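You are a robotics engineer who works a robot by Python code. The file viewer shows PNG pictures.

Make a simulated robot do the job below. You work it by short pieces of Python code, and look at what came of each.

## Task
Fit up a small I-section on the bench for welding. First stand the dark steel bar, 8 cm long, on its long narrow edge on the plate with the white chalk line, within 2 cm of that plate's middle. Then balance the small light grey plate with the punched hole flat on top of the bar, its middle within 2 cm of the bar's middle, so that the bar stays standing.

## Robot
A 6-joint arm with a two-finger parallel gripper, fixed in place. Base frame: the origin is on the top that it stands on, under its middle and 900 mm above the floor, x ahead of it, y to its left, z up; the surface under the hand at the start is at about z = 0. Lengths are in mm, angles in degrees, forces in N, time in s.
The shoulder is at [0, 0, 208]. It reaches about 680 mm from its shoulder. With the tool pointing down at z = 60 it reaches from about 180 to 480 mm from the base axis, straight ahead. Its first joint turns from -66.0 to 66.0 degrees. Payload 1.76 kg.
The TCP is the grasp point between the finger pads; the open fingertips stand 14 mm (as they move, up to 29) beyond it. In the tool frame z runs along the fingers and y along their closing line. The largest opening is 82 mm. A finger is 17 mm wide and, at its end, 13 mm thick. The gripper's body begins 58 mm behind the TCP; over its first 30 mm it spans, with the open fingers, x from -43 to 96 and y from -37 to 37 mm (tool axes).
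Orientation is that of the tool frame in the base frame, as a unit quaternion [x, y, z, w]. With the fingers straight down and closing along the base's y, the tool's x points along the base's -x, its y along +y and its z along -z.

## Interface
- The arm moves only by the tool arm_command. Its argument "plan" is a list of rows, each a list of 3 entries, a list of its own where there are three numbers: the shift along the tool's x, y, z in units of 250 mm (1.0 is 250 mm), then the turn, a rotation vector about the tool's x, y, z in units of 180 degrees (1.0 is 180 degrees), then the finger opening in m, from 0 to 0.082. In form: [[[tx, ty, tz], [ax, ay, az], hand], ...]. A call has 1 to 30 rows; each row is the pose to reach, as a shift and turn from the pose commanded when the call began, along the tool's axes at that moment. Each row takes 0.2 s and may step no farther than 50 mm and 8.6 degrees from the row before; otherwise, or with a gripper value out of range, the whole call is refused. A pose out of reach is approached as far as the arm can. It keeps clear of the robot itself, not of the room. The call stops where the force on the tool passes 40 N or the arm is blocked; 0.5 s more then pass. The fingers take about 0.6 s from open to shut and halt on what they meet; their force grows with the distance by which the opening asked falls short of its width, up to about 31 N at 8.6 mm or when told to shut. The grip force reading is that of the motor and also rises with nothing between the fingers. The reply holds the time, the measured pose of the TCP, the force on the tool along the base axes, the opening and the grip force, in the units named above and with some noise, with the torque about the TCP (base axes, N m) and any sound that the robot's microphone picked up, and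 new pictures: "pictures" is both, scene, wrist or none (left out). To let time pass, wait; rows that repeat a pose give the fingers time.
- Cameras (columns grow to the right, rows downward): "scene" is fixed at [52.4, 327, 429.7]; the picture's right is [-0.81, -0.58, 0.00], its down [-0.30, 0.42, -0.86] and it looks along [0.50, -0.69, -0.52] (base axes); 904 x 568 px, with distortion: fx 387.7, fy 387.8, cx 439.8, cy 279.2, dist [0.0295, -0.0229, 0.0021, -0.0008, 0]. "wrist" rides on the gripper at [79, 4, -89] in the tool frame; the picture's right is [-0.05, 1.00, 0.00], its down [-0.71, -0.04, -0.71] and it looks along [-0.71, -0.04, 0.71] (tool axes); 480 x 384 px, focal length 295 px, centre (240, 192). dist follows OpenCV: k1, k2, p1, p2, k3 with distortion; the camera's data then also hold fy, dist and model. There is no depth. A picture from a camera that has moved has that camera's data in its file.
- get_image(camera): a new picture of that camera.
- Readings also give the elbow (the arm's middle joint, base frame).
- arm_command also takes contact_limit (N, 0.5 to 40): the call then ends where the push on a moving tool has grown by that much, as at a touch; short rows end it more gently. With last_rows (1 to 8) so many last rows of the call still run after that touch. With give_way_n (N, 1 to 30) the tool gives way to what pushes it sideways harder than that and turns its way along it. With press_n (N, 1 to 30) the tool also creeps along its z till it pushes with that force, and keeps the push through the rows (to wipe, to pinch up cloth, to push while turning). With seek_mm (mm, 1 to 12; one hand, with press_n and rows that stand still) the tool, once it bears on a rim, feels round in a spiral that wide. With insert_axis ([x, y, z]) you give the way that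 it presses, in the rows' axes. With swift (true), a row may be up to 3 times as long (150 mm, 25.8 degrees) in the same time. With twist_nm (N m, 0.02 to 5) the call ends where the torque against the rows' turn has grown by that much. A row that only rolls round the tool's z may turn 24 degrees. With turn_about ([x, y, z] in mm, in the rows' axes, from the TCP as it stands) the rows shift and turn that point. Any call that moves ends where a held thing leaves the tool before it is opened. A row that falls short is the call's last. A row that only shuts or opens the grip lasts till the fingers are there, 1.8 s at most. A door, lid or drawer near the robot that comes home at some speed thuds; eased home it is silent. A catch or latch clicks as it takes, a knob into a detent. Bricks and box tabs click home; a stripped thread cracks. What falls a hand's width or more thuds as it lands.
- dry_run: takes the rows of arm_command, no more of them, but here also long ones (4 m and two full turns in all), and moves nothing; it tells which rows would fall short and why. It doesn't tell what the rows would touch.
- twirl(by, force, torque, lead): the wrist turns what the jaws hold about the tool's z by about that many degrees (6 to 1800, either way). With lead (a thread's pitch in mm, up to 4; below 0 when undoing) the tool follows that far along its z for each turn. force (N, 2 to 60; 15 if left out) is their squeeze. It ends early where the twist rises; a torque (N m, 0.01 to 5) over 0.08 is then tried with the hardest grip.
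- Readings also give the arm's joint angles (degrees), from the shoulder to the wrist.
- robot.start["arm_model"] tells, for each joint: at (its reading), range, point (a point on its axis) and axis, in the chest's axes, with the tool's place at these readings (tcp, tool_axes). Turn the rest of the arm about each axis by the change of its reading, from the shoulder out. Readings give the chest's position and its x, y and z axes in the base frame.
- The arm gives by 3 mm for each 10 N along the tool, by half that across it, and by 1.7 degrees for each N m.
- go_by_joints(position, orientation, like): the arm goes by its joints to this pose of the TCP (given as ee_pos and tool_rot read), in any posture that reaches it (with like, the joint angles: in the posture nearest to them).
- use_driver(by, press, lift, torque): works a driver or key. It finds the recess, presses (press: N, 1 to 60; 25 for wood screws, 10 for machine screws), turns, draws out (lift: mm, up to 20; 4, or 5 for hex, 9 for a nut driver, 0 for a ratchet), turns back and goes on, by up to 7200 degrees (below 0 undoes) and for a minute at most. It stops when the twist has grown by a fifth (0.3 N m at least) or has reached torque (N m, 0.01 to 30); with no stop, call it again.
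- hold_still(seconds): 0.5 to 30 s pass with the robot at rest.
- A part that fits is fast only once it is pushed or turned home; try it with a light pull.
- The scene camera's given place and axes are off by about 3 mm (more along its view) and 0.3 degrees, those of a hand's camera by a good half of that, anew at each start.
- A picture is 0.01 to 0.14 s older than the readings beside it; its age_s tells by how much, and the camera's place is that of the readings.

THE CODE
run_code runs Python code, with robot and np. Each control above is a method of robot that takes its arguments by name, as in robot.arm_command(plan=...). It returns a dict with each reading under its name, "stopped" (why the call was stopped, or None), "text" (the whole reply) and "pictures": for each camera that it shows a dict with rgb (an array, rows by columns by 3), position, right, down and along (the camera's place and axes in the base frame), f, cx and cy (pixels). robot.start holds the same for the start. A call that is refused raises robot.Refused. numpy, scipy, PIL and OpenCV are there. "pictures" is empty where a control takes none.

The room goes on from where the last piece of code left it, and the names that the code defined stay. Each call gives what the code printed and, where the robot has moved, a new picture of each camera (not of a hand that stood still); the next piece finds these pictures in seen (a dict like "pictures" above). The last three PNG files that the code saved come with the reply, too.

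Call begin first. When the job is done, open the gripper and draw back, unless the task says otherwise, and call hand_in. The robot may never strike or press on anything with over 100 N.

Request:
begin()

```text
The code runs in /workdir/runs/start0.
time: 0.0
ee_pos: [345.9, -53.0, 238.2]
tool_rot: [0.0, 1.0, 0.0, 0.0]
force: [-0.7, 0.1, -0.3]
torque: [-0.01, 0.0, -0.01]
grip_width: 81.6
grip_force: 0.0
joint angles: [8.7, 19.6, 0.0, 72.4, 0.0, 88.0, -8.7]
elbow: [101.3, -14.0, 415.6]
chest position: [0.7, -0.5, 208.1]
chest axes: [[1.0, 0.0, 0.0], [0.0, 1.0, 0.0], [0.0, 0.0, 1.0]]
at 0 s; pictures: scene, wrist
```

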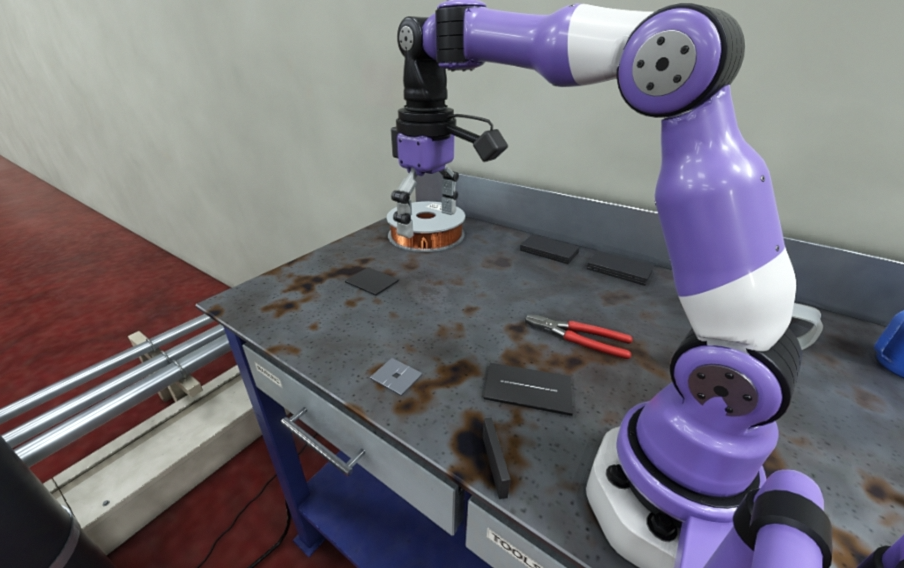

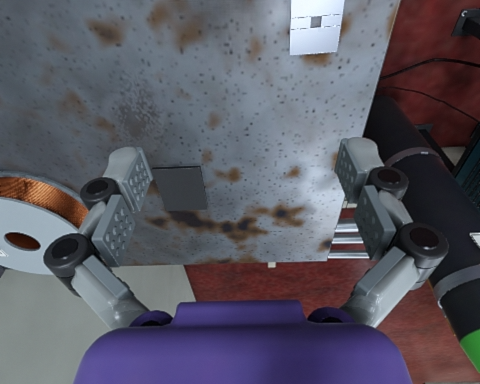

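```python
import cv2, json
from PIL import Image
s=robot.start
print(s.keys())
for k,v in s.items():
    if k!='pictures': print(k,v)
for c,p in s['pictures'].items():
    print(c,{k:v for k,v in p.items() if k!='rgb'})
im=s['pictures']['scene']['rgb']
def crop(im,x0,y0,x1,y1,sc,name):
    c=cv2.resize(im[y0:y1,x0:x1],None,fx=sc,fy=sc,interpolation=cv2.INTER_CUBIC)
    Image.fromarray(c).save(name)
crop(im,350,330,610,520,5,'a.png')
crop(im,320,180,680,380,4,'b.png')
```

```text
dict_keys(['stopped', 'text', 'time', 'ee_pos', 'tool_rot', 'force', 'torque', 'grip_width', 'grip_force', 'joint angles', 'elbow', 'chest position', 'chest axes', 'pictures', 'arm_model'])
stopped None
text time: 0.0
ee_pos: [345.9, -53.0, 238.2]
tool_rot: [0.0, 1.0, 0.0, 0.0]
force: [-0.7, 0.1, -0.3]
torque: [-0.01, 0.0, -0.01]
grip_width: 81.6
grip_force: 0.0
joint angles: [8.7, 19.6, 0.0, 72.4, 0.0, 88.0, -8.7]
elbow: [101.3, -14.0, 415.6]
chest position: [0.7, -0.5, 208.1]
chest axes: [[1.0, 0.0, 0.0], [0.0, 1.0, 0.0], [0.0, 0.0, 1.0]]
time 0.0
ee_pos [345.9, -53.0, 238.2]
tool_rot [0.0, 1.0, 0.0, 0.0]
force [-0.7, 0.1, -0.3]
torque [-0.01, 0.0, -0.01]
grip_width 81.6
grip_force 0.0
joint angles [8.7, 19.6, 0.0, 72.4, 0.0, 88.0, -8.7]
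elbow [101.3, -14.0, 415.6]
chest position [0.7, -0.5, 208.1]
chest axes [[1.0, 0.0, 0.0], [0.0, 1.0, 0.0], [0.0, 0.0, 1.0]]
arm_model {'at': [8.72, 19.61, 0.0, 72.42, -0.05, 87.95, -8.68], 'range': [[-64.0, 64.0], [-84.0, 118.0], [0.0, 0.0], [2.0, 147.0], [-84.0, 84.0], [-115.0, 115.0], [-172.0, 172.0]], 'point': [[0.0, 0.0, -108.0], [0.0, 0.0, 0.0], [22.9, -3.5, 65.1], [99.5, -15.3, 208.7], [296.0, -45.4, 226.4], [346.9, -53.2, 224.6], [346.9, -53.2, 163.6]], 'axis': [[0.0, 0.0, -1.0], [0.1517, 0.9884, 0.0], [0.0, 0.0, 0.0], [0.1517, 0.9884, 0.0], [-0.0351, 0.0054, -0.9994], [0.1509, 0.9886, 0.0], [0.0001, 0.0, -1.0]], 'slides': [False, False, False, False, False, False, False], 'tcp': [347.0, -53.2, 30.2], 'tool_axes': [[-1.0, 0.0, -0.0001], [0.0, 1.0, 0.0], [0.0001, 0.0, -1.0]]}
scene {'position': array([ 52.4, 327. , 429.7]), 'right': array([-0.8122, -0.5834,  0.    ]), 'down': array([-0.3025,  0.4211, -0.8551]), 'along': array([ 0.4988, -0.6945, -0.5185]), 'f': 387.7, 'cx': 439.8, 'cy': 279.2, 'fy': 387.8, 'dist': array([ 0.0295, -0.0229,  0.0021, -0.0008,  0.    ]), 'model': 'radial', 'age_s': 0.013}
wrist {'position': array([266.9, -48.1, 327.6]), 'right': array([ 5.290e-02,  9.986e-01, -7.000e-04]), 'down': array([ 0.706 , -0.0369,  0.7072]), 'along': array([ 0.7062, -0.0379, -0.707 ]), 'f': 295.3, 'cx': 240.0, 'cy': 192.0, 'age_s': 0.026}
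at 0 s; pictures: a.png, b.png
```

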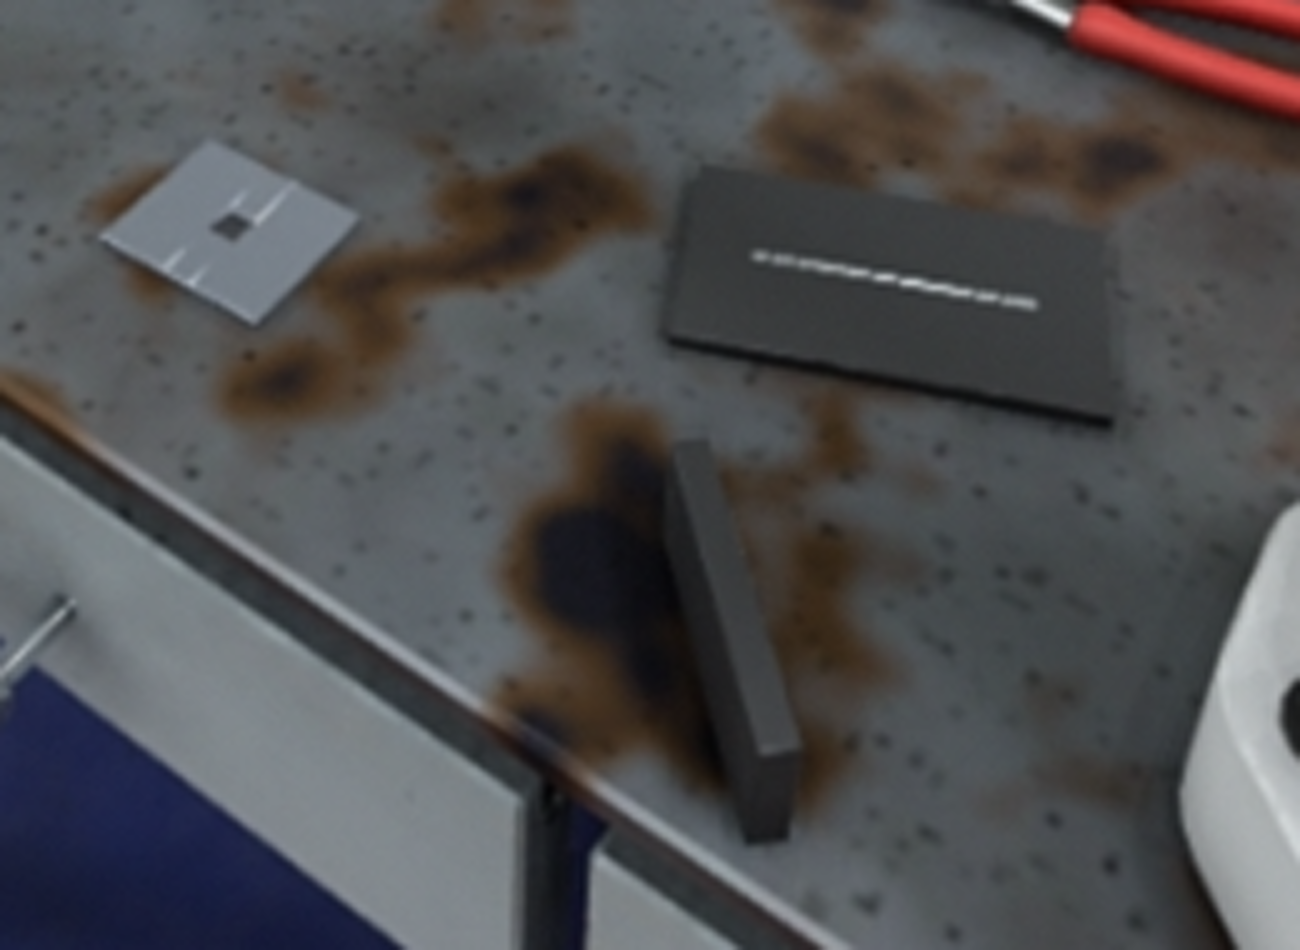

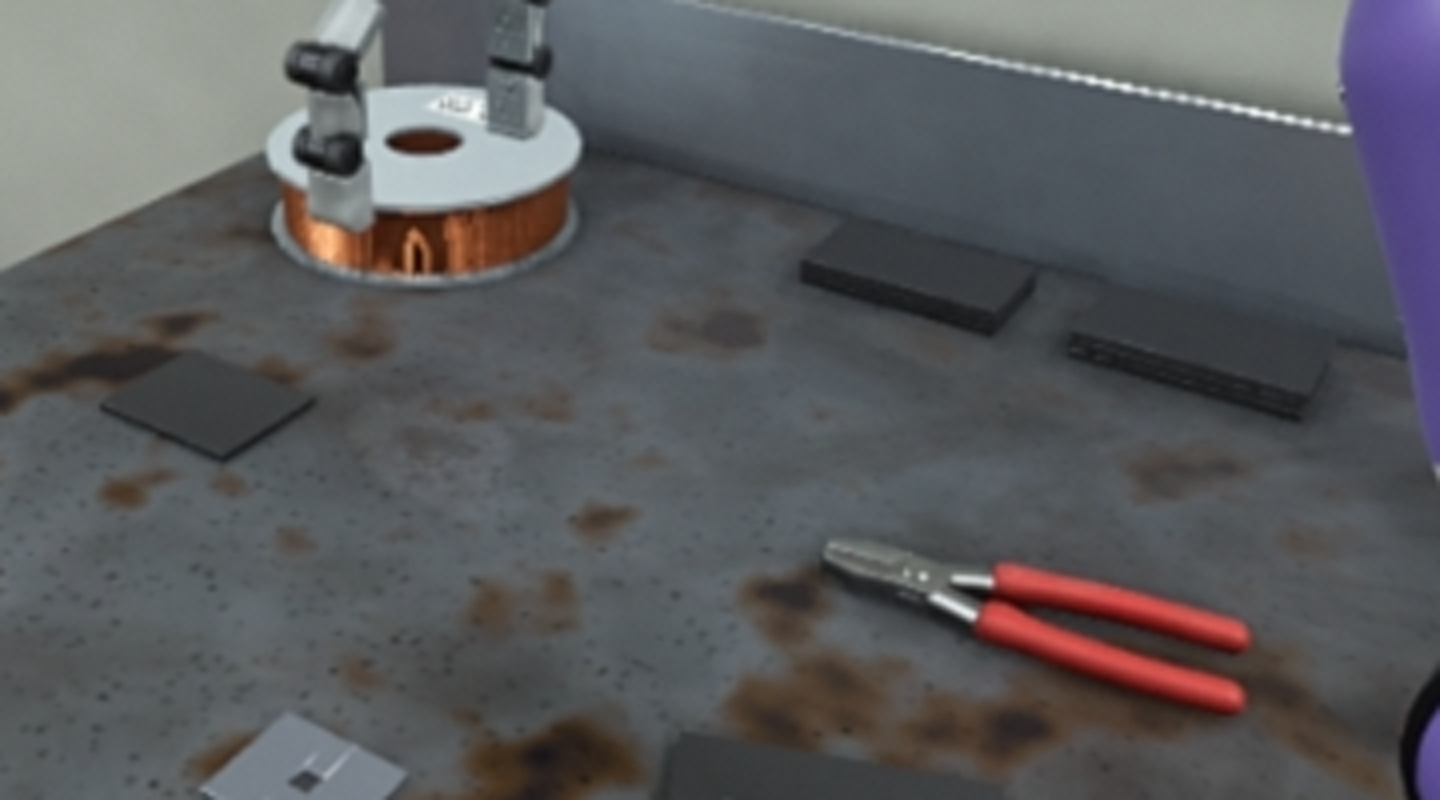

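```python
from scipy.spatial.transform import Rotation as Rot
def ray(p,u,v):
    fx=p['f']; fy=p.get('fy',fx)
    if 'dist' in p and p['dist'] is not None:
        K=np.array([[fx,0,p['cx']],[0,fy,p['cy']],[0,0,1.]])
        x,y=cv2.undistortPoints(np.array([[[u,v]]],float),K,np.array(p['dist'],float)).ravel()
    else: x,y=(u-p['cx'])/fx,(v-p['cy'])/fy
    d=x*np.array(p['right'])+y*np.array(p['down'])+np.array(p['along'])
    return d/np.linalg.norm(d)
def bp(p,u,v,z=0):
    d=ray(p,u,v); o=np.array(p['position']); return o+d*(z-o[2])/d[2]
def proj(p,P):
    P=np.atleast_2d(P).astype(float)-p['position']
    c=np.stack([P@p['right'],P@p['down'],P@p['along']],1)
    fx=p['f']; fy=p.get('fy',fx)
    K=np.array([[fx,0,p['cx']],[0,fy,p['cy']],[0,0,1.]])
    d=np.array(p.get('dist',np.zeros(5)),float)
    return cv2.projectPoints(c,np.zeros(3),np.zeros(3),K,d)[0].reshape(-1,2)
S0=s['pictures']['scene']; W0=s['pictures']['wrist']
def cc(x,y,x0=350,y0=330,sc=5): return (x0+(x+.5)/sc-.5,y0+(y+.5)/sc-.5)
np.set_printoptions(precision=1,suppress=True)
print('small'); 
for q in [(102,236),(210,140),(360,217),(254,323),(232,227)]: print(bp(S0,*cc(*q),3))
print('base')
for q in [(700,166),(1106,232),(1113,415),(667,335),(752,256),(1037,303)]: print(bp(S0,*cc(*q),5))
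print('bar bottom')
for q in [(748,840),(788,836),(668,545)]: print(bp(S0,*cc(*q),0))
for z in (25,30,35,40):
  print(z,[bp(S0,*cc(*q),z) for q in [(758,753),(801,748),(673,443),(706,440)]])
print('wrist small')
for q in [(290,54),(338,52),(316,22)]: print(bp(W0,*q,3))
```

```text
small
[383.5  44.9   3. ]
[385.   -4.9   3. ]
[325.5  -6.1   3. ]
[324.5  44.    3. ]
[354.3  19.5   3. ]
base
[251.8 -83.5   5. ]
[ 139.9 -130.1    5. ]
[115.2 -65.5   5. ]
[226.1 -19.    5. ]
[220.8 -59.5   5. ]
[146.3 -91.3   5. ]
bar bottom
[141.7  90.1   0. ]
[134.9  84.1   0. ]
[193.5  35.9   0. ]
25 [array([143.6,  86. ,  25. ]), array([136.6,  79.6,  25. ]), array([199.1,  26.6,  25. ]), array([192.8,  21. ,  25. ])]
30 [array([142.5,  89. ,  30. ]), array([135.5,  82.6,  30. ]), array([197.3,  30.3,  30. ]), array([191. ,  24.7,  30. ])]
35 [array([141.4,  92. ,  35. ]), array([134.5,  85.7,  35. ]), array([195.5,  34.1,  35. ]), array([189.3,  28.5,  35. ])]
40 [array([140.2,  95. ,  40. ]), array([133.5,  88.8,  40. ]), array([193.6,  37.8,  40. ]), array([187.6,  32.3,  40. ])]
wrist small
[387.4  -1.7   3. ]
[388.   48.7   3. ]
[358.2  21.9   3. ]
at 0 s; pictures: none, as the robot has not moved
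```

```python
last=s
cmd={'p':np.array(s['ee_pos'],float),'R':Rot.from_quat(s['tool_rot']),'g':0.082}
def Rdown(heading):
    h=np.radians(heading); x=np.array([np.cos(h),np.sin(h),0]); z=np.array([0,0,-1.]); y=np.cross(z,x)
    return Rot.from_matrix(np.stack([x,y,z],1))
def row(p,R,g):
    t=cmd['R'].inv().apply(np.array(p)-cmd['p'])/250
    r=(cmd['R'].inv()*R).as_rotvec()/np.pi
    return [[float(a) for a in t],[float(a) for a in r],float(g)]
def rows(p,R=None,g=None,step=30,astep=7):
    R=cmd['R'] if R is None else R; g=cmd['g'] if g is None else g
    p=np.array(p,float)
    rv=(cmd['R'].inv()*R).as_rotvec()
    n=int(max(1,np.ceil(np.linalg.norm(p-cmd['p'])/step),np.ceil(np.degrees(np.linalg.norm(rv))/astep)))
    return [(cmd['p']+(p-cmd['p'])*i/n,cmd['R']*Rot.from_rotvec(rv*i/n),g) for i in range(1,n+1)]
def show(r):
    R=Rot.from_quat(r['tool_rot']).as_matrix()
    print('t',r['time'],'pos',r['ee_pos'],'head %.1f'%np.degrees(np.arctan2(R[1,0],R[0,0])),'z',np.round(R[:,2],3).tolist(),'F',r['force'],'grip',r['grip_width'],r['grip_force'],'J',r['joint angles'],'STOP' if r['stopped'] else '',r['stopped'] or '')
def move(p=None,R=None,g=None,step=30,astep=7,hold=0,pictures='none',quiet=False,**kw):
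    global last
    p=cmd['p'] if p is None else p
    L=rows(p,R,g,step,astep); L+= [L[-1]]*hold
    while L:
        ch,L=L[:30],L[30:]
        r=robot.arm_command(plan=[row(*c) for c in ch],pictures=pictures if not L else 'none',**kw)
        last=r
        if r['stopped']:
            cmd['p']=np.array(r['ee_pos'],float); cmd['R']=Rot.from_quat(r['tool_rot']); cmd['g']=ch[-1][2]
            print(r['text']); break
        cmd['p'],cmd['R'],cmd['g']=ch[-1]
    if not quiet: show(r)
    return r
def dry(poses):
    r=robot.dry_run(plan=[row(p,R,0.082) for p,R in poses]); print(r['text'])
dry([([250,60,150],Rdown(133)),([165,58,100],Rdown(133)),([165,58,70],Rdown(133)),([165,58,38],Rdown(133))])
dry([([250,-75,150],Rdown(23)),([183,-75,100],Rdown(23)),([183,-75,65],Rdown(23)),([183,-75,42],Rdown(23))])
dry([([250,-75,150],Rdown(203)),([183,-75,100],Rdown(203)),([183,-75,65],Rdown(203)),([183,-75,42],Rdown(203))])
dry([([250,60,150],Rdown(-47)),([165,58,100],Rdown(-47)),([165,58,70],Rdown(-47)),([165,58,38],Rdown(-47))])
```

```text
would fall short: row 4 (row 4: joint 3 at its end (1 is at the shoulder); short by 22.0 mm and 0.0 degrees; no clear posture reaches the last pose from here; it does with the tool turned by [-10.0, 11.0, 0.0] degrees about the base axes)
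every row is in reach
every row is in reach
would fall short: row 4 (row 4: joint 3 at its end (1 is at the shoulder); short by 31.0 mm and 0.0 degrees; no clear posture reaches the last pose from here; it does with the tool turned by [-15.0, 1.0, 0.0] degrees about the base axes)
at 0 s; pictures: scene, wrist
```

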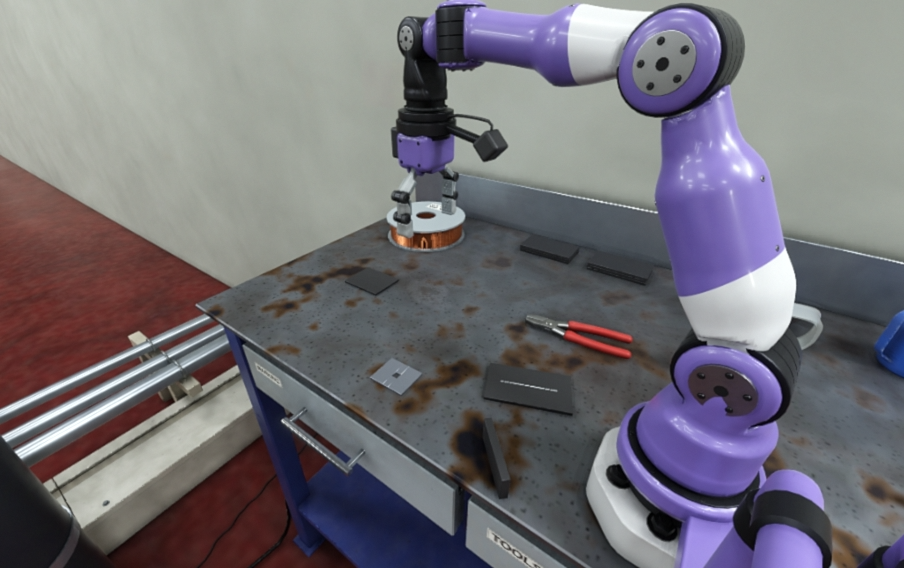

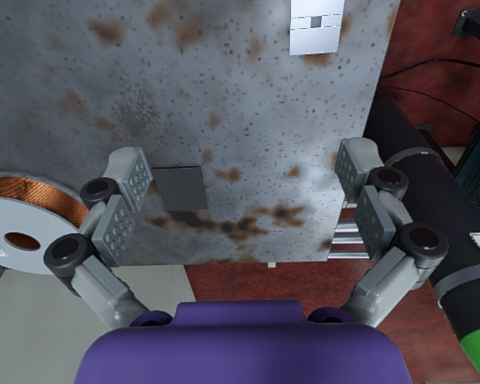

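```python
views={}
def snap(name,cam='wrist',sc=2):
    r=robot.get_image(camera=cam); p=r['pictures'][cam]; views[name]=p
    if sc: Image.fromarray(cv2.resize(p['rgb'],None,fx=sc,fy=sc,interpolation=cv2.INTER_CUBIC)).save(name+'.png')
    return p
move([345,20,75],Rdown(180),hold=2)
p=snap('v1',sc=3); print({k:v for k,v in p.items() if k!='rgb'})
```

```text
t 1.8 pos [345.8, 21.4, 74.9] head 180.0 z [0.0, 0.0, -1.0] F [0.5, 0.2, -0.9] grip 81.6 0.1 J [-3.4, 28.6, 0.0, 98.1, 0.1, 53.4, 3.4]  
{'position': array([265.8,  24.9, 163.6]), 'right': array([ 0.1,  1. , -0. ]), 'down': array([ 0.7, -0. ,  0.7]), 'along': array([ 0.7, -0. , -0.7]), 'f': 295.3, 'cx': 240.0, 'cy': 192.0, 'age_s': 0.017}
at 2 s; pictures: scene, wrist, v1.png
```

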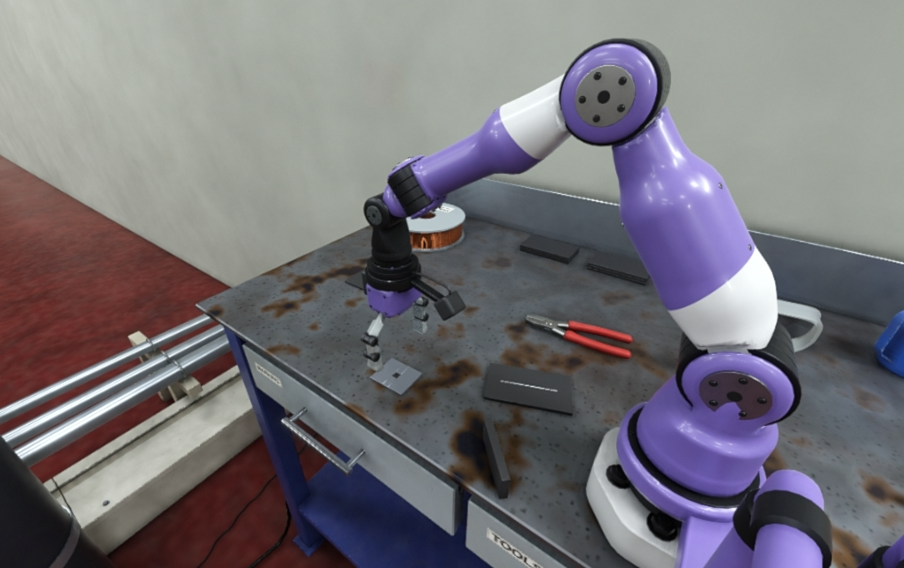

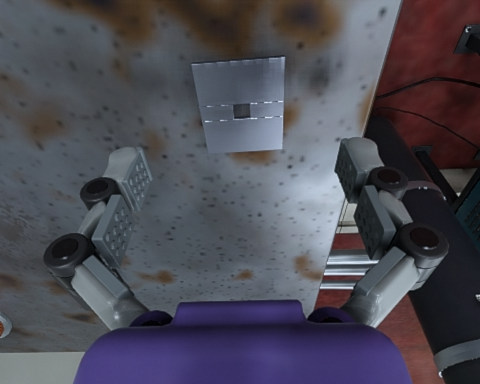

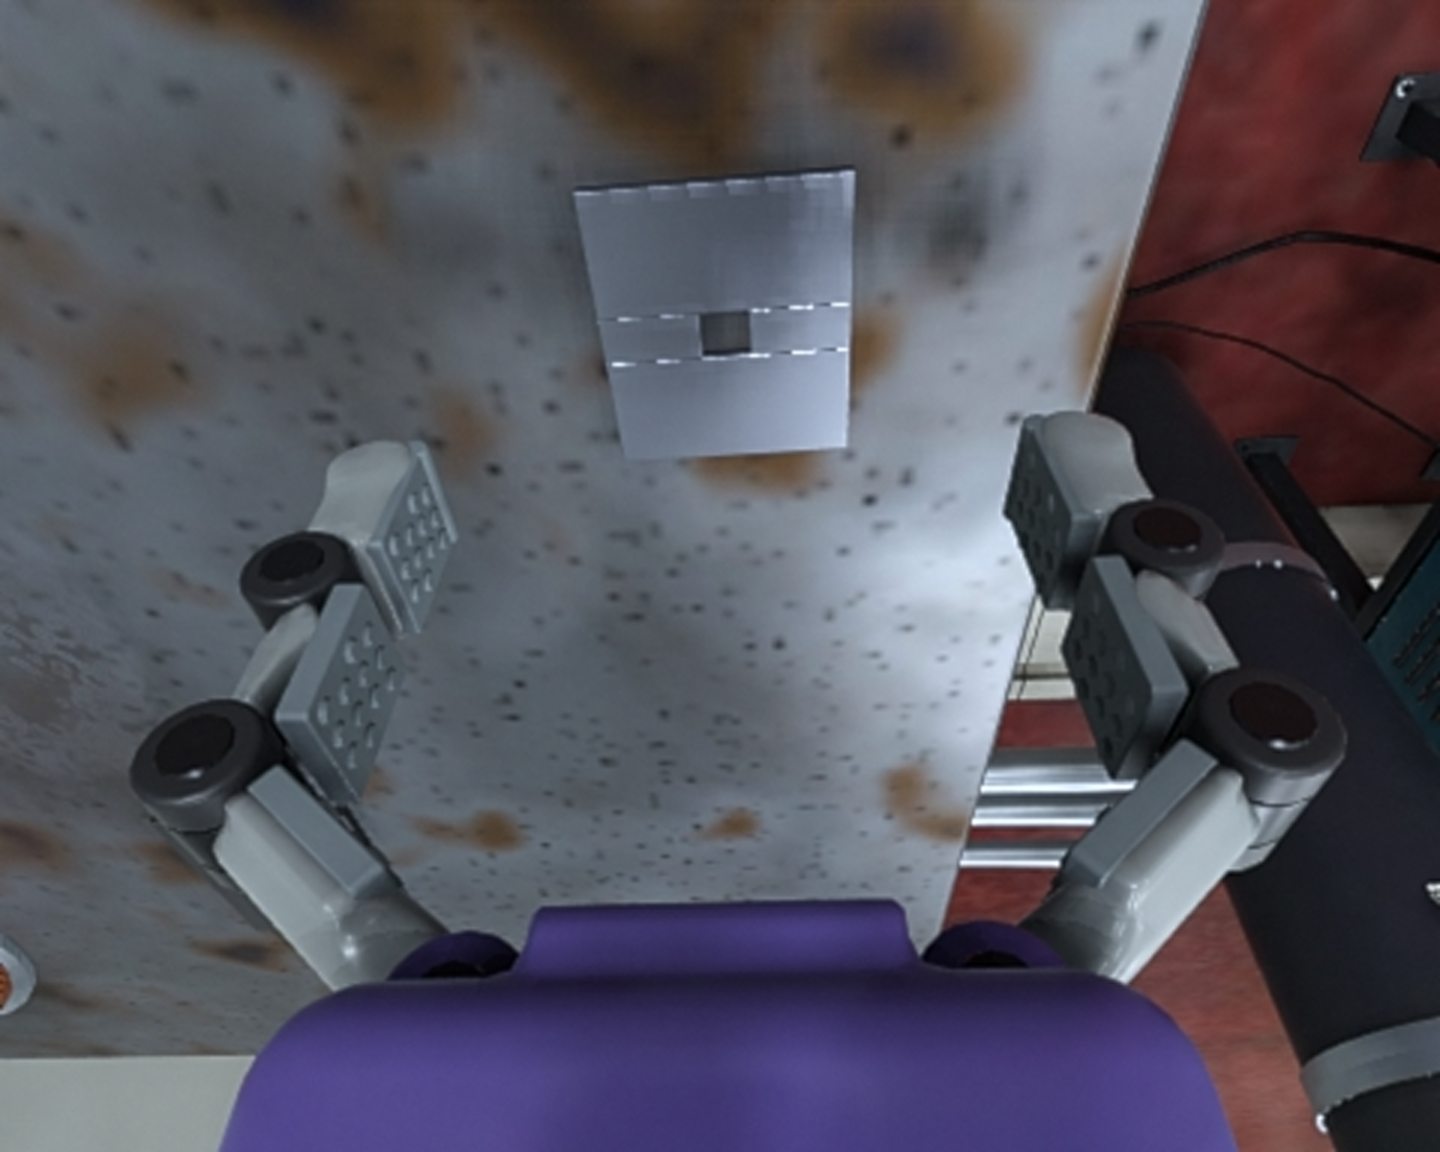

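```python
def lean(R,ax_tool,deg): return R*Rot.from_rotvec(np.radians(deg)*np.array(ax_tool,float))
Rv=lean(Rdown(180),[0,1,0],40)
print(Rv.as_matrix())
dry([([300,20,130],Rdown(180)),([200,30,110],Rv),([180,30,90],Rv),([190,-60,90],Rv)])
for q in [(577,191),(854,171),(846,446),(625,459)]: print(bp(views['v1'],*cc(*q,0,0,3),3))
```

```text
[[-0.8  0.  -0.6]
 [ 0.   1.   0. ]
 [ 0.6  0.  -0.8]]
every row is in reach
[327.4  -4.2   3. ]
[326.5  45.    3. ]
[386.1  46.4   3. ]
[387.2  -3.3   3. ]
at 2 s; pictures: scene, wrist
```

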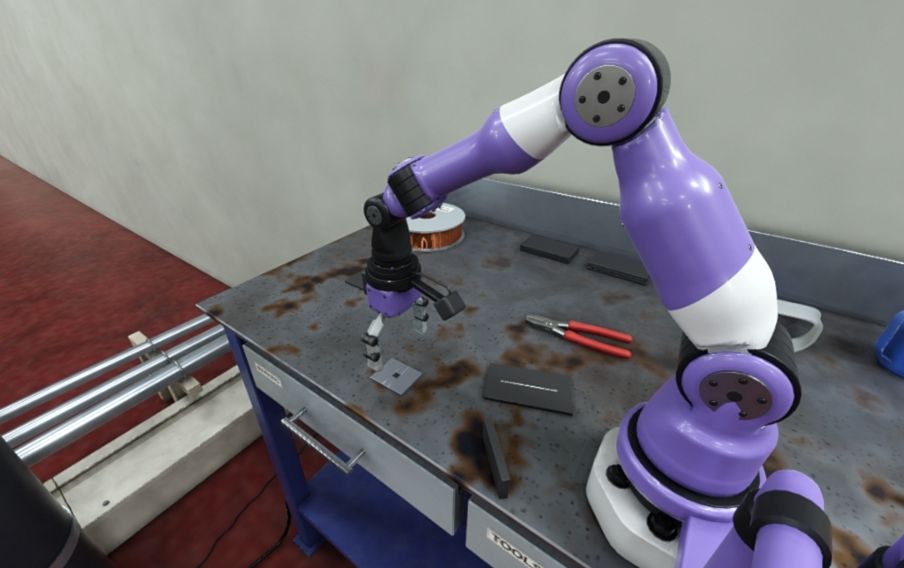

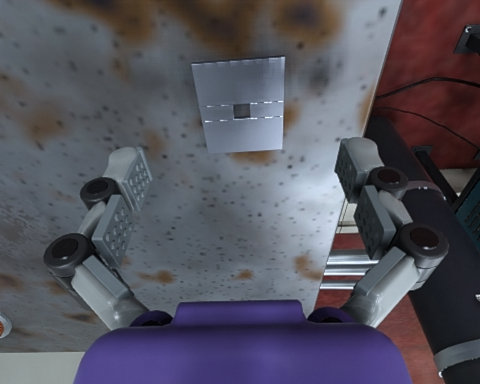

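```python
move([300,20,130],Rdown(180))
move([195,45,90],Rv,hold=2)
snap('v2',sc=3)
move([205,-65,90],Rv,hold=2)
snap('v3',sc=3)
```

```text
t 2.9 pos [303.0, 19.3, 128.4] head 180.0 z [0.002, 0.0, -1.0] F [0.0, -0.1, 0.2] grip 81.6 0.1 J [-3.5, 12.5, 0.0, 107.5, 0.0, 59.8, 3.5]  
t 4.5 pos [196.4, 47.1, 89.8] head -179.8 z [-0.638, -0.003, -0.77] F [0.6, -0.6, -0.2] grip 81.6 0.1 J [-4.5, 29.2, 0.0, 106.3, -24.4, 83.5, 27.7]  
t 5.8 pos [207.2, -67.1, 89.6] head 179.9 z [-0.645, 0.007, -0.765] F [0.1, 0.4, -0.3] grip 81.6 0.1 J [5.9, 34.0, 0.0, 100.1, 40.6, 84.6, -45.0]
at 6 s; pictures: scene, wrist, v2.png, v3.png
```

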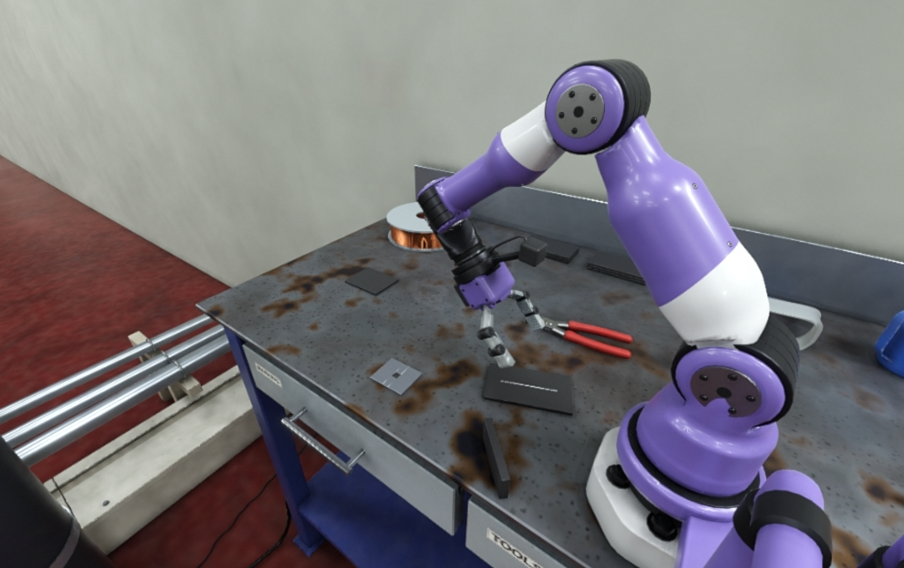

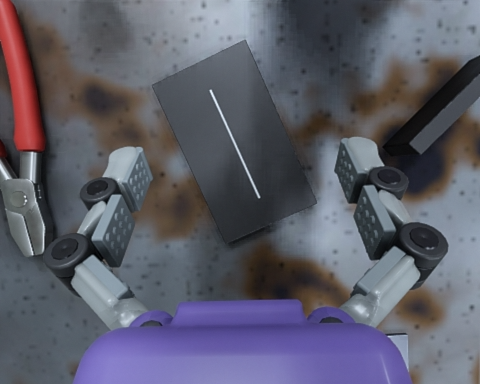

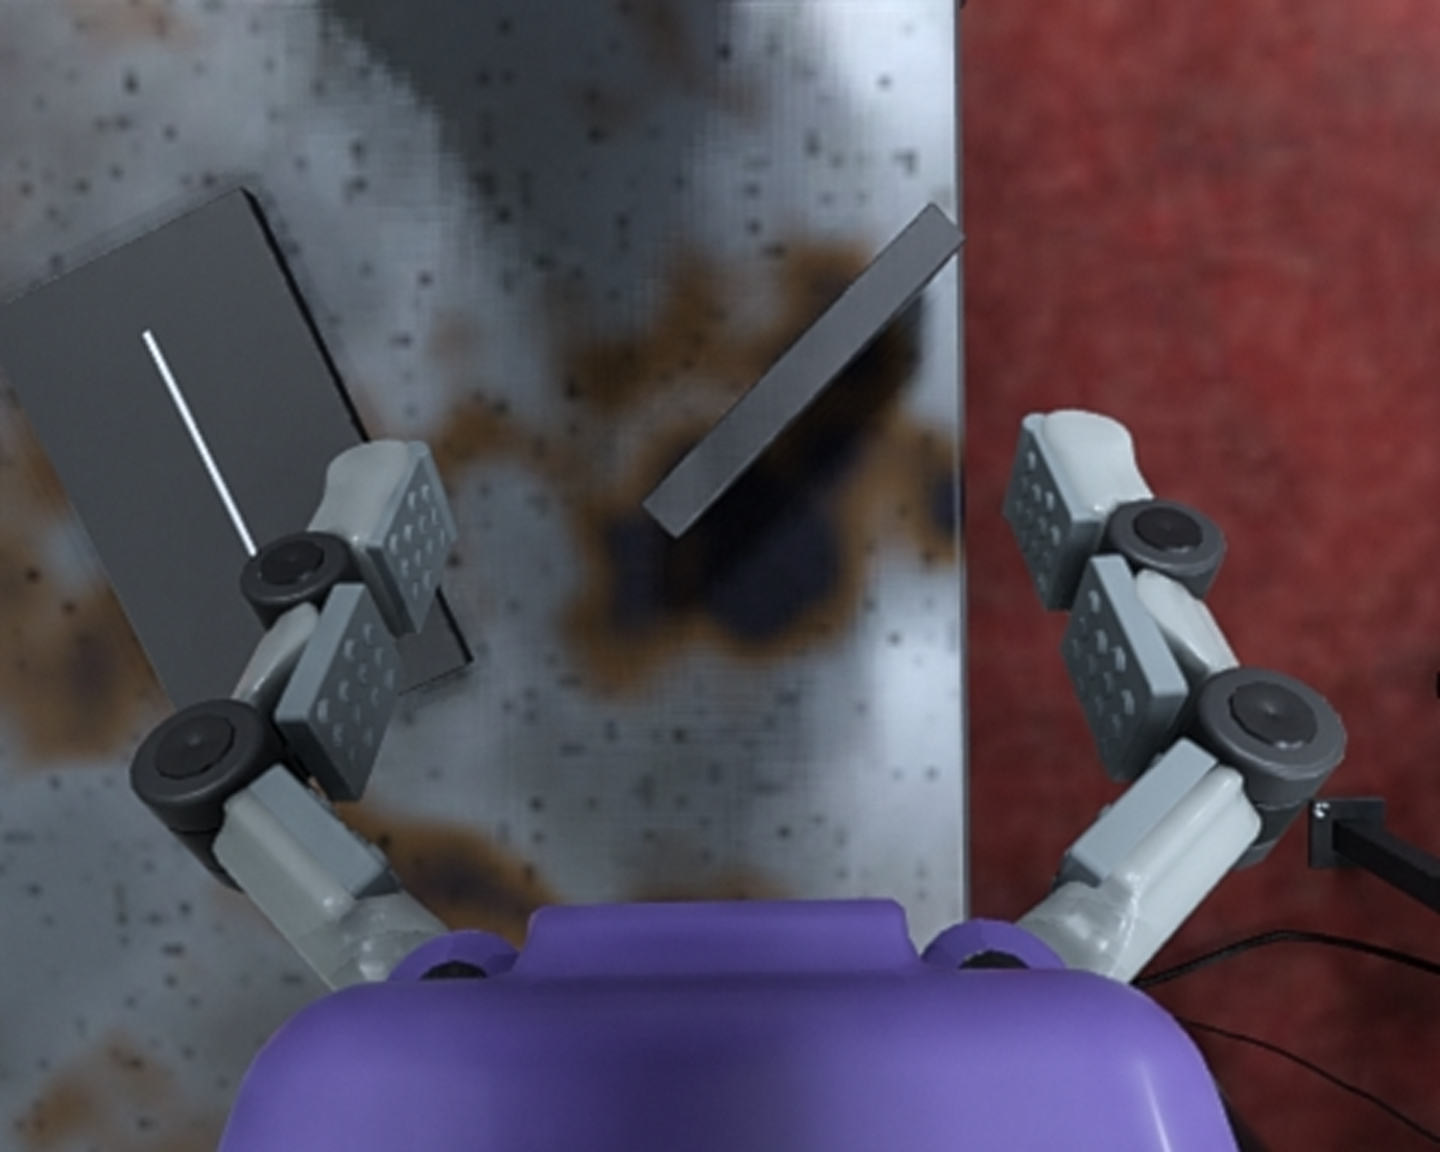

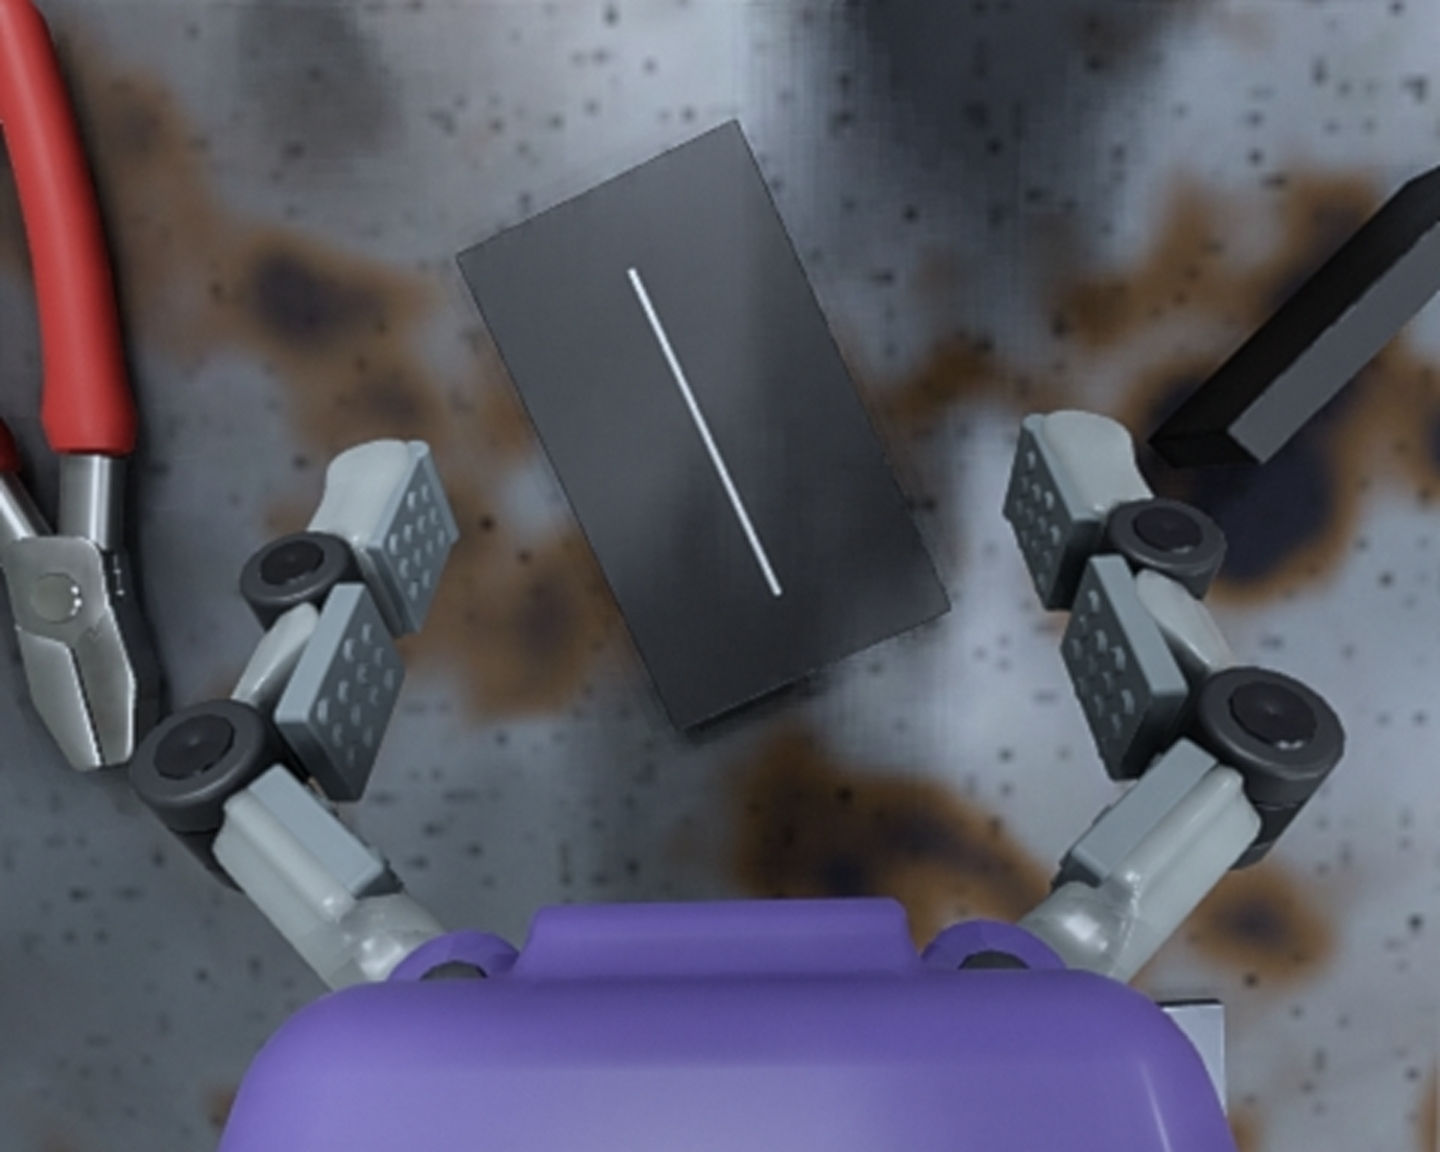

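```python
def tri(obs):
    A=np.zeros((3,3)); b=np.zeros(3); L=[]
    for p,(u,v) in obs:
        d=ray(p,u,v); M=np.eye(3)-np.outer(d,d); A+=M; b+=M@p['position']; L.append((M,p['position']))
    X=np.linalg.solve(A,b); return X,np.array([np.linalg.norm(M@(X-o)) for M,o in L])
c3=lambda x,y: cc(x,y,0,0,3)
v2,v3=views['v2'],views['v3']
print('bar top')
print(tri([(v2,c3(642,506)),(v3,c3(1227,430))]), tri([(v2,c3(642,506)),(v3,c3(1227,430)),(S0,cc(706,440))]))
print(tri([(v2,c3(676,539)),(v3,c3(1262,463))]), tri([(v2,c3(676,539)),(v3,c3(1262,463)),(S0,cc(673,443))]))
print(tri([(v2,c3(933,203)),(S0,cc(801,748))]),tri([(v2,c3(966,238)),(S0,cc(758,753))]))
for z in (30,33,35):
    P=np.array([bp(v2,*c3(*q),z) for q in [(642,506),(676,539),(966,238),(933,203)]]); print(z,P.mean(0),np.linalg.norm(P-np.roll(P,1,0),axis=1), np.degrees(np.arctan2(*((P[2]+P[3]-P[0]-P[1])[1::-1]))))
print('bar bottom',bp(v3,*c3(1148,441),0),bp(v3,*c3(1180,468),0))
print('base')
print(tri([(v2,c3(147,332)),(v3,c3(631,270))]),tri([(v2,c3(241,187)),(v3,c3(736,120))]),tri([(v2,c3(468,662)),(v3,c3(950,608))]))
for z in (4,6):
    P=np.array([bp(v3,*c3(*q),z) for q in [(457,257),(736,120),(950,608),(683,732)]]); print(z,P.mean(0),np.linalg.norm(P-np.roll(P,1,0),axis=1))
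    a,b=bp(v3,*c3(631,270),z),bp(v3,*c3(778,595),z); print(a,b,(a+b)/2,np.degrees(np.arctan2(*(b-a)[1::-1])))
```

```text
bar top
(array([193.2,  29.7,  32.8]), array([0.2, 0.2])) (array([192. ,  28.9,  33.9]), array([1.7, 1.1, 2.7]))
(array([199.9,  36.3,  33.1]), array([0.3, 0.3])) (array([198.5,  35.2,  34.7]), array([2.1, 1.2, 3.2]))
(array([136.5,  86.6,  34.2]), array([2.2, 2.2])) (array([143.3,  92.7,  34.2]), array([2.1, 2.1]))
30 [168.7  62.2  30. ] [81.6  9.5 81.4  9.3] 133.69601502175718
33 [169.1  62.   33. ] [80.2  9.4 80.   9.1] 133.6960150217572
35 [169.4  61.9  35. ] [79.3  9.3 79.1  9. ] 133.6960150217572
bar bottom [192.9  29.2   0. ] [199.4  36.5  -0. ]
base
(array([149.2, -87.5,   3.4]), array([0., 0.])) (array([118. , -62.3,   3.4]), array([0.1, 0.1])) (array([229.3, -17.4,   2.5]), array([0.1, 0.1]))
4 [187.  -71.9   4. ] [120.7  69.6 119.6  68.6]
[149.4 -87.4   4. ] [224.6 -57.2   4. ] [187.  -72.3   4. ] 21.925109553832534
6 [187.2 -71.8   6. ] [119.5  68.9 118.4  67.9]
[150.  -87.2   6. ] [224.3 -57.2   6. ] [187.2 -72.2   6. ] 21.925109553832538
at 6 s; pictures: none, as the robot has not moved
```

```python
move([290,-40,110],Rdown(180),hold=1)
ims=[]
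for g in (0.060,0.050,0.030,0.009):
    move(g=g,hold=5)
    p=snap('g%d'%(g*1000),sc=0); ims.append(cv2.resize(p['rgb'][70:270,100:400],None,fx=3,fy=3,interpolation=cv2.INTER_CUBIC))
Image.fromarray(np.vstack([np.hstack(ims[:2]),np.hstack(ims[2:])])).save('g.png')
Rt=Rot.from_quat(last['tool_rot']); 
camT={k:(Rt.inv().apply(p[k]-np.array(last['ee_pos'])) if k=='position' else Rt.inv().apply(p[k])) for k in ('position','right','down','along')}
camT.update(f=p['f'],cx=p['cx'],cy=p['cy'])
with np.printoptions(precision=4): print(camT)
```

```text
t 7.5 pos [292.4, -41.0, 112.0] head 180.0 z [-0.002, -0.002, -1.0] F [-0.4, -0.6, 0.2] grip 81.6 0.1 J [8.1, 12.9, 0.0, 111.6, 0.2, 55.7, -8.2]  
t 9.3 pos [292.3, -40.9, 112.0] head 180.0 z [-0.002, -0.002, -1.0] F [0.7, 0.2, 0.6] grip 59.6 0.0 J [8.1, 12.8, 0.0, 111.6, 0.2, 55.7, -8.2]  
t 11.1 pos [292.3, -40.9, 112.0] head 180.0 z [-0.002, -0.002, -1.0] F [-0.3, 0.3, 0.0] grip 49.7 0.0 J [8.1, 12.8, 0.0, 111.6, 0.2, 55.7, -8.2]  
t 13.1 pos [292.3, -40.9, 112.0] head 180.0 z [-0.002, -0.002, -1.0] F [-0.1, 0.1, -0.3] grip 29.8 0.1 J [8.1, 12.8, 0.0, 111.6, 0.2, 55.7, -8.2]  
t 14.9 pos [292.3, -40.9, 112.0] head 180.0 z [-0.002, -0.002, -1.0] F [0.7, 0.0, 0.3] grip 9.4 0.1 J [8.1, 12.8, 0.0, 111.6, 0.2, 55.7, -8.2]  
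{'position': array([ 81.1776,   4.4224, -88.7468]), 'right': array([-0.0545,  0.9985,  0.001 ]), 'down': array([-0.7063, -0.0378, -0.7069]), 'along': array([-0.7058, -0.0392,  0.7073]), 'f': 295.3, 'cx': 240.0, 'cy': 192.0}
at 15 s; pictures: scene, wrist, g.png
```

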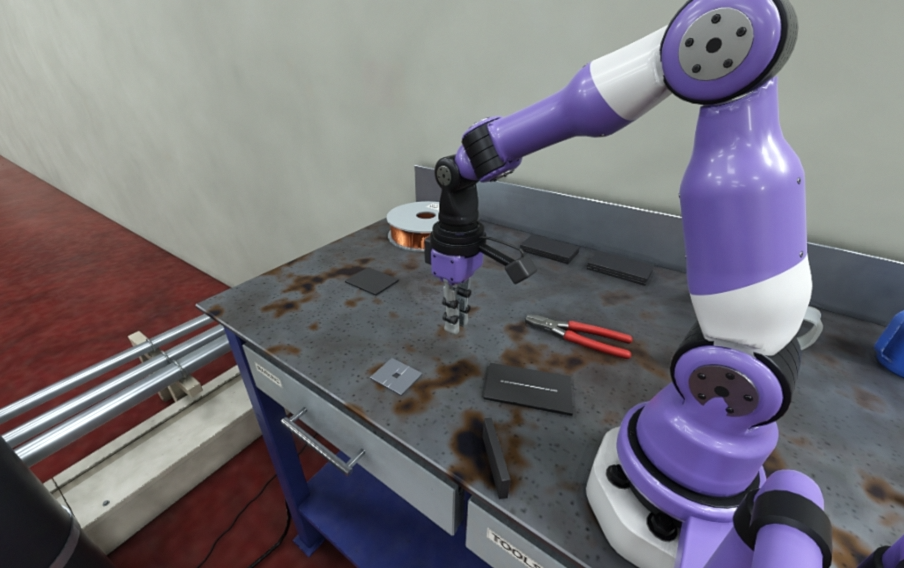

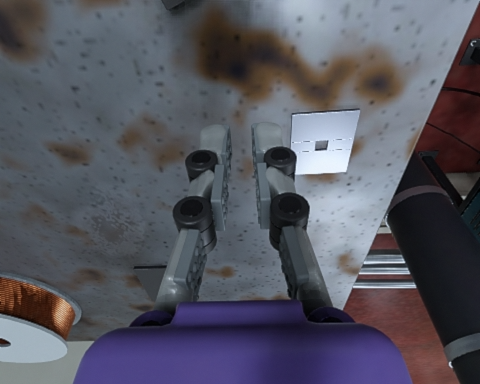

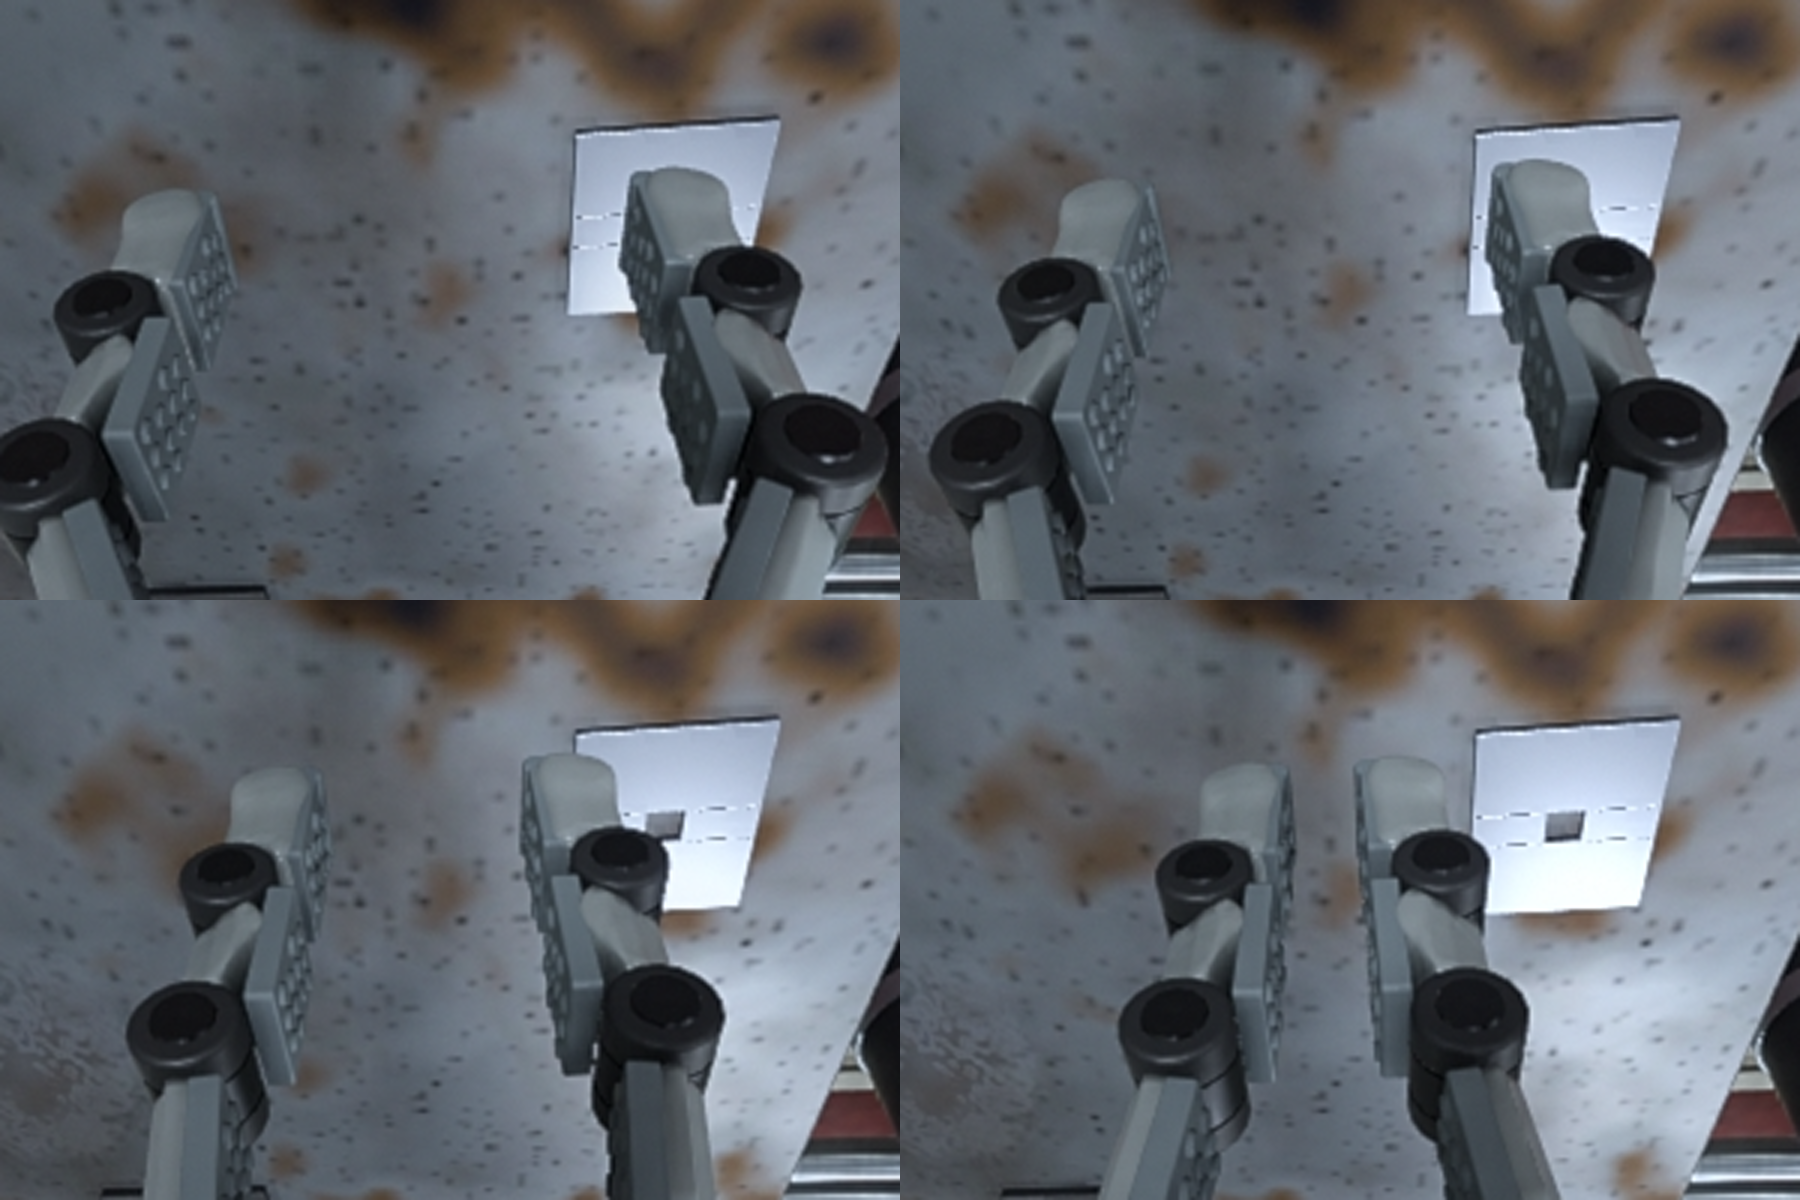

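```python
camT['position']=np.array([79.3,4.2,-89.])
def tipx(u,v,x=8.5):
    d=ray(camT,u,v); o=camT['position']; return o+d*(x-o[0])/d[0]
g3=lambda x,y:cc(x%900,y%600,100,70,3)
print(82,tipx(*c3(427,443)),tipx(*c3(1024,417)))
print(60,tipx(*g3(216,193)),tipx(*g3(632,174)))
print(50,tipx(*g3(1152,183)),tipx(*g3(1494,166)))
print(30,tipx(*g3(322,770)),tipx(*g3(524,759)))
print(9,tipx(*g3(1289,766)),tipx(*g3(1355,761)))
print('pad upper end',tipx(*g3(1282,850)),tipx(*g3(1368,848)))
B=np.array([169,62,0.]); bd=np.array([np.cos(np.radians(133.7)),np.sin(np.radians(133.7)),0])
for ang in (0,10,15,20,25):
    R=lean(Rdown(133.7),[0,1,0],ang)
    P=B+[0,0,20]-R.as_matrix()[:,2]*18
    print(ang,P,R.as_matrix()[:,2]); dry([([250,60,150],Rdown(133.7)),(P+[0,0,50],R),(P,R)])
```

```text
82 [  8.5 -40.3  10.2] [ 8.5 40.9 10.1]
60 [  8.5 -29.4  19. ] [ 8.5 30.1 19. ]
50 [  8.5 -24.4  21.2] [ 8.5 25.1 21.5]
30 [  8.5 -14.4  23.8] [ 8.5 15.3 24.2]
9 [ 8.5 -4.5 24. ] [ 8.5  5.2 24.5]
pad upper end [ 8.5 -4.9  3.9] [8.5 6.4 3.5]
0 [169.  62.  38.] [ 0.  0. -1.]
would fall short: row 3 (row 3: joint 3 at its end (1 is at the shoulder); short by 10.0 mm and 0.0 degrees; no clear posture reaches the last pose from here; it does with the tool turned by [-10.0, 11.0, 0.0] degrees about the base axes)
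10 [171.2  59.7  37.7] [-0.1  0.1 -1. ]
every row is in reach
15 [172.2  58.6  37.4] [-0.2  0.2 -1. ]
every row is in reach
20 [173.3  57.5  36.9] [-0.2  0.2 -0.9]
every row is in reach
25 [174.3  56.5  36.3] [-0.3  0.3 -0.9]
every row is in reach
at 15 s; pictures: scene, wrist
```

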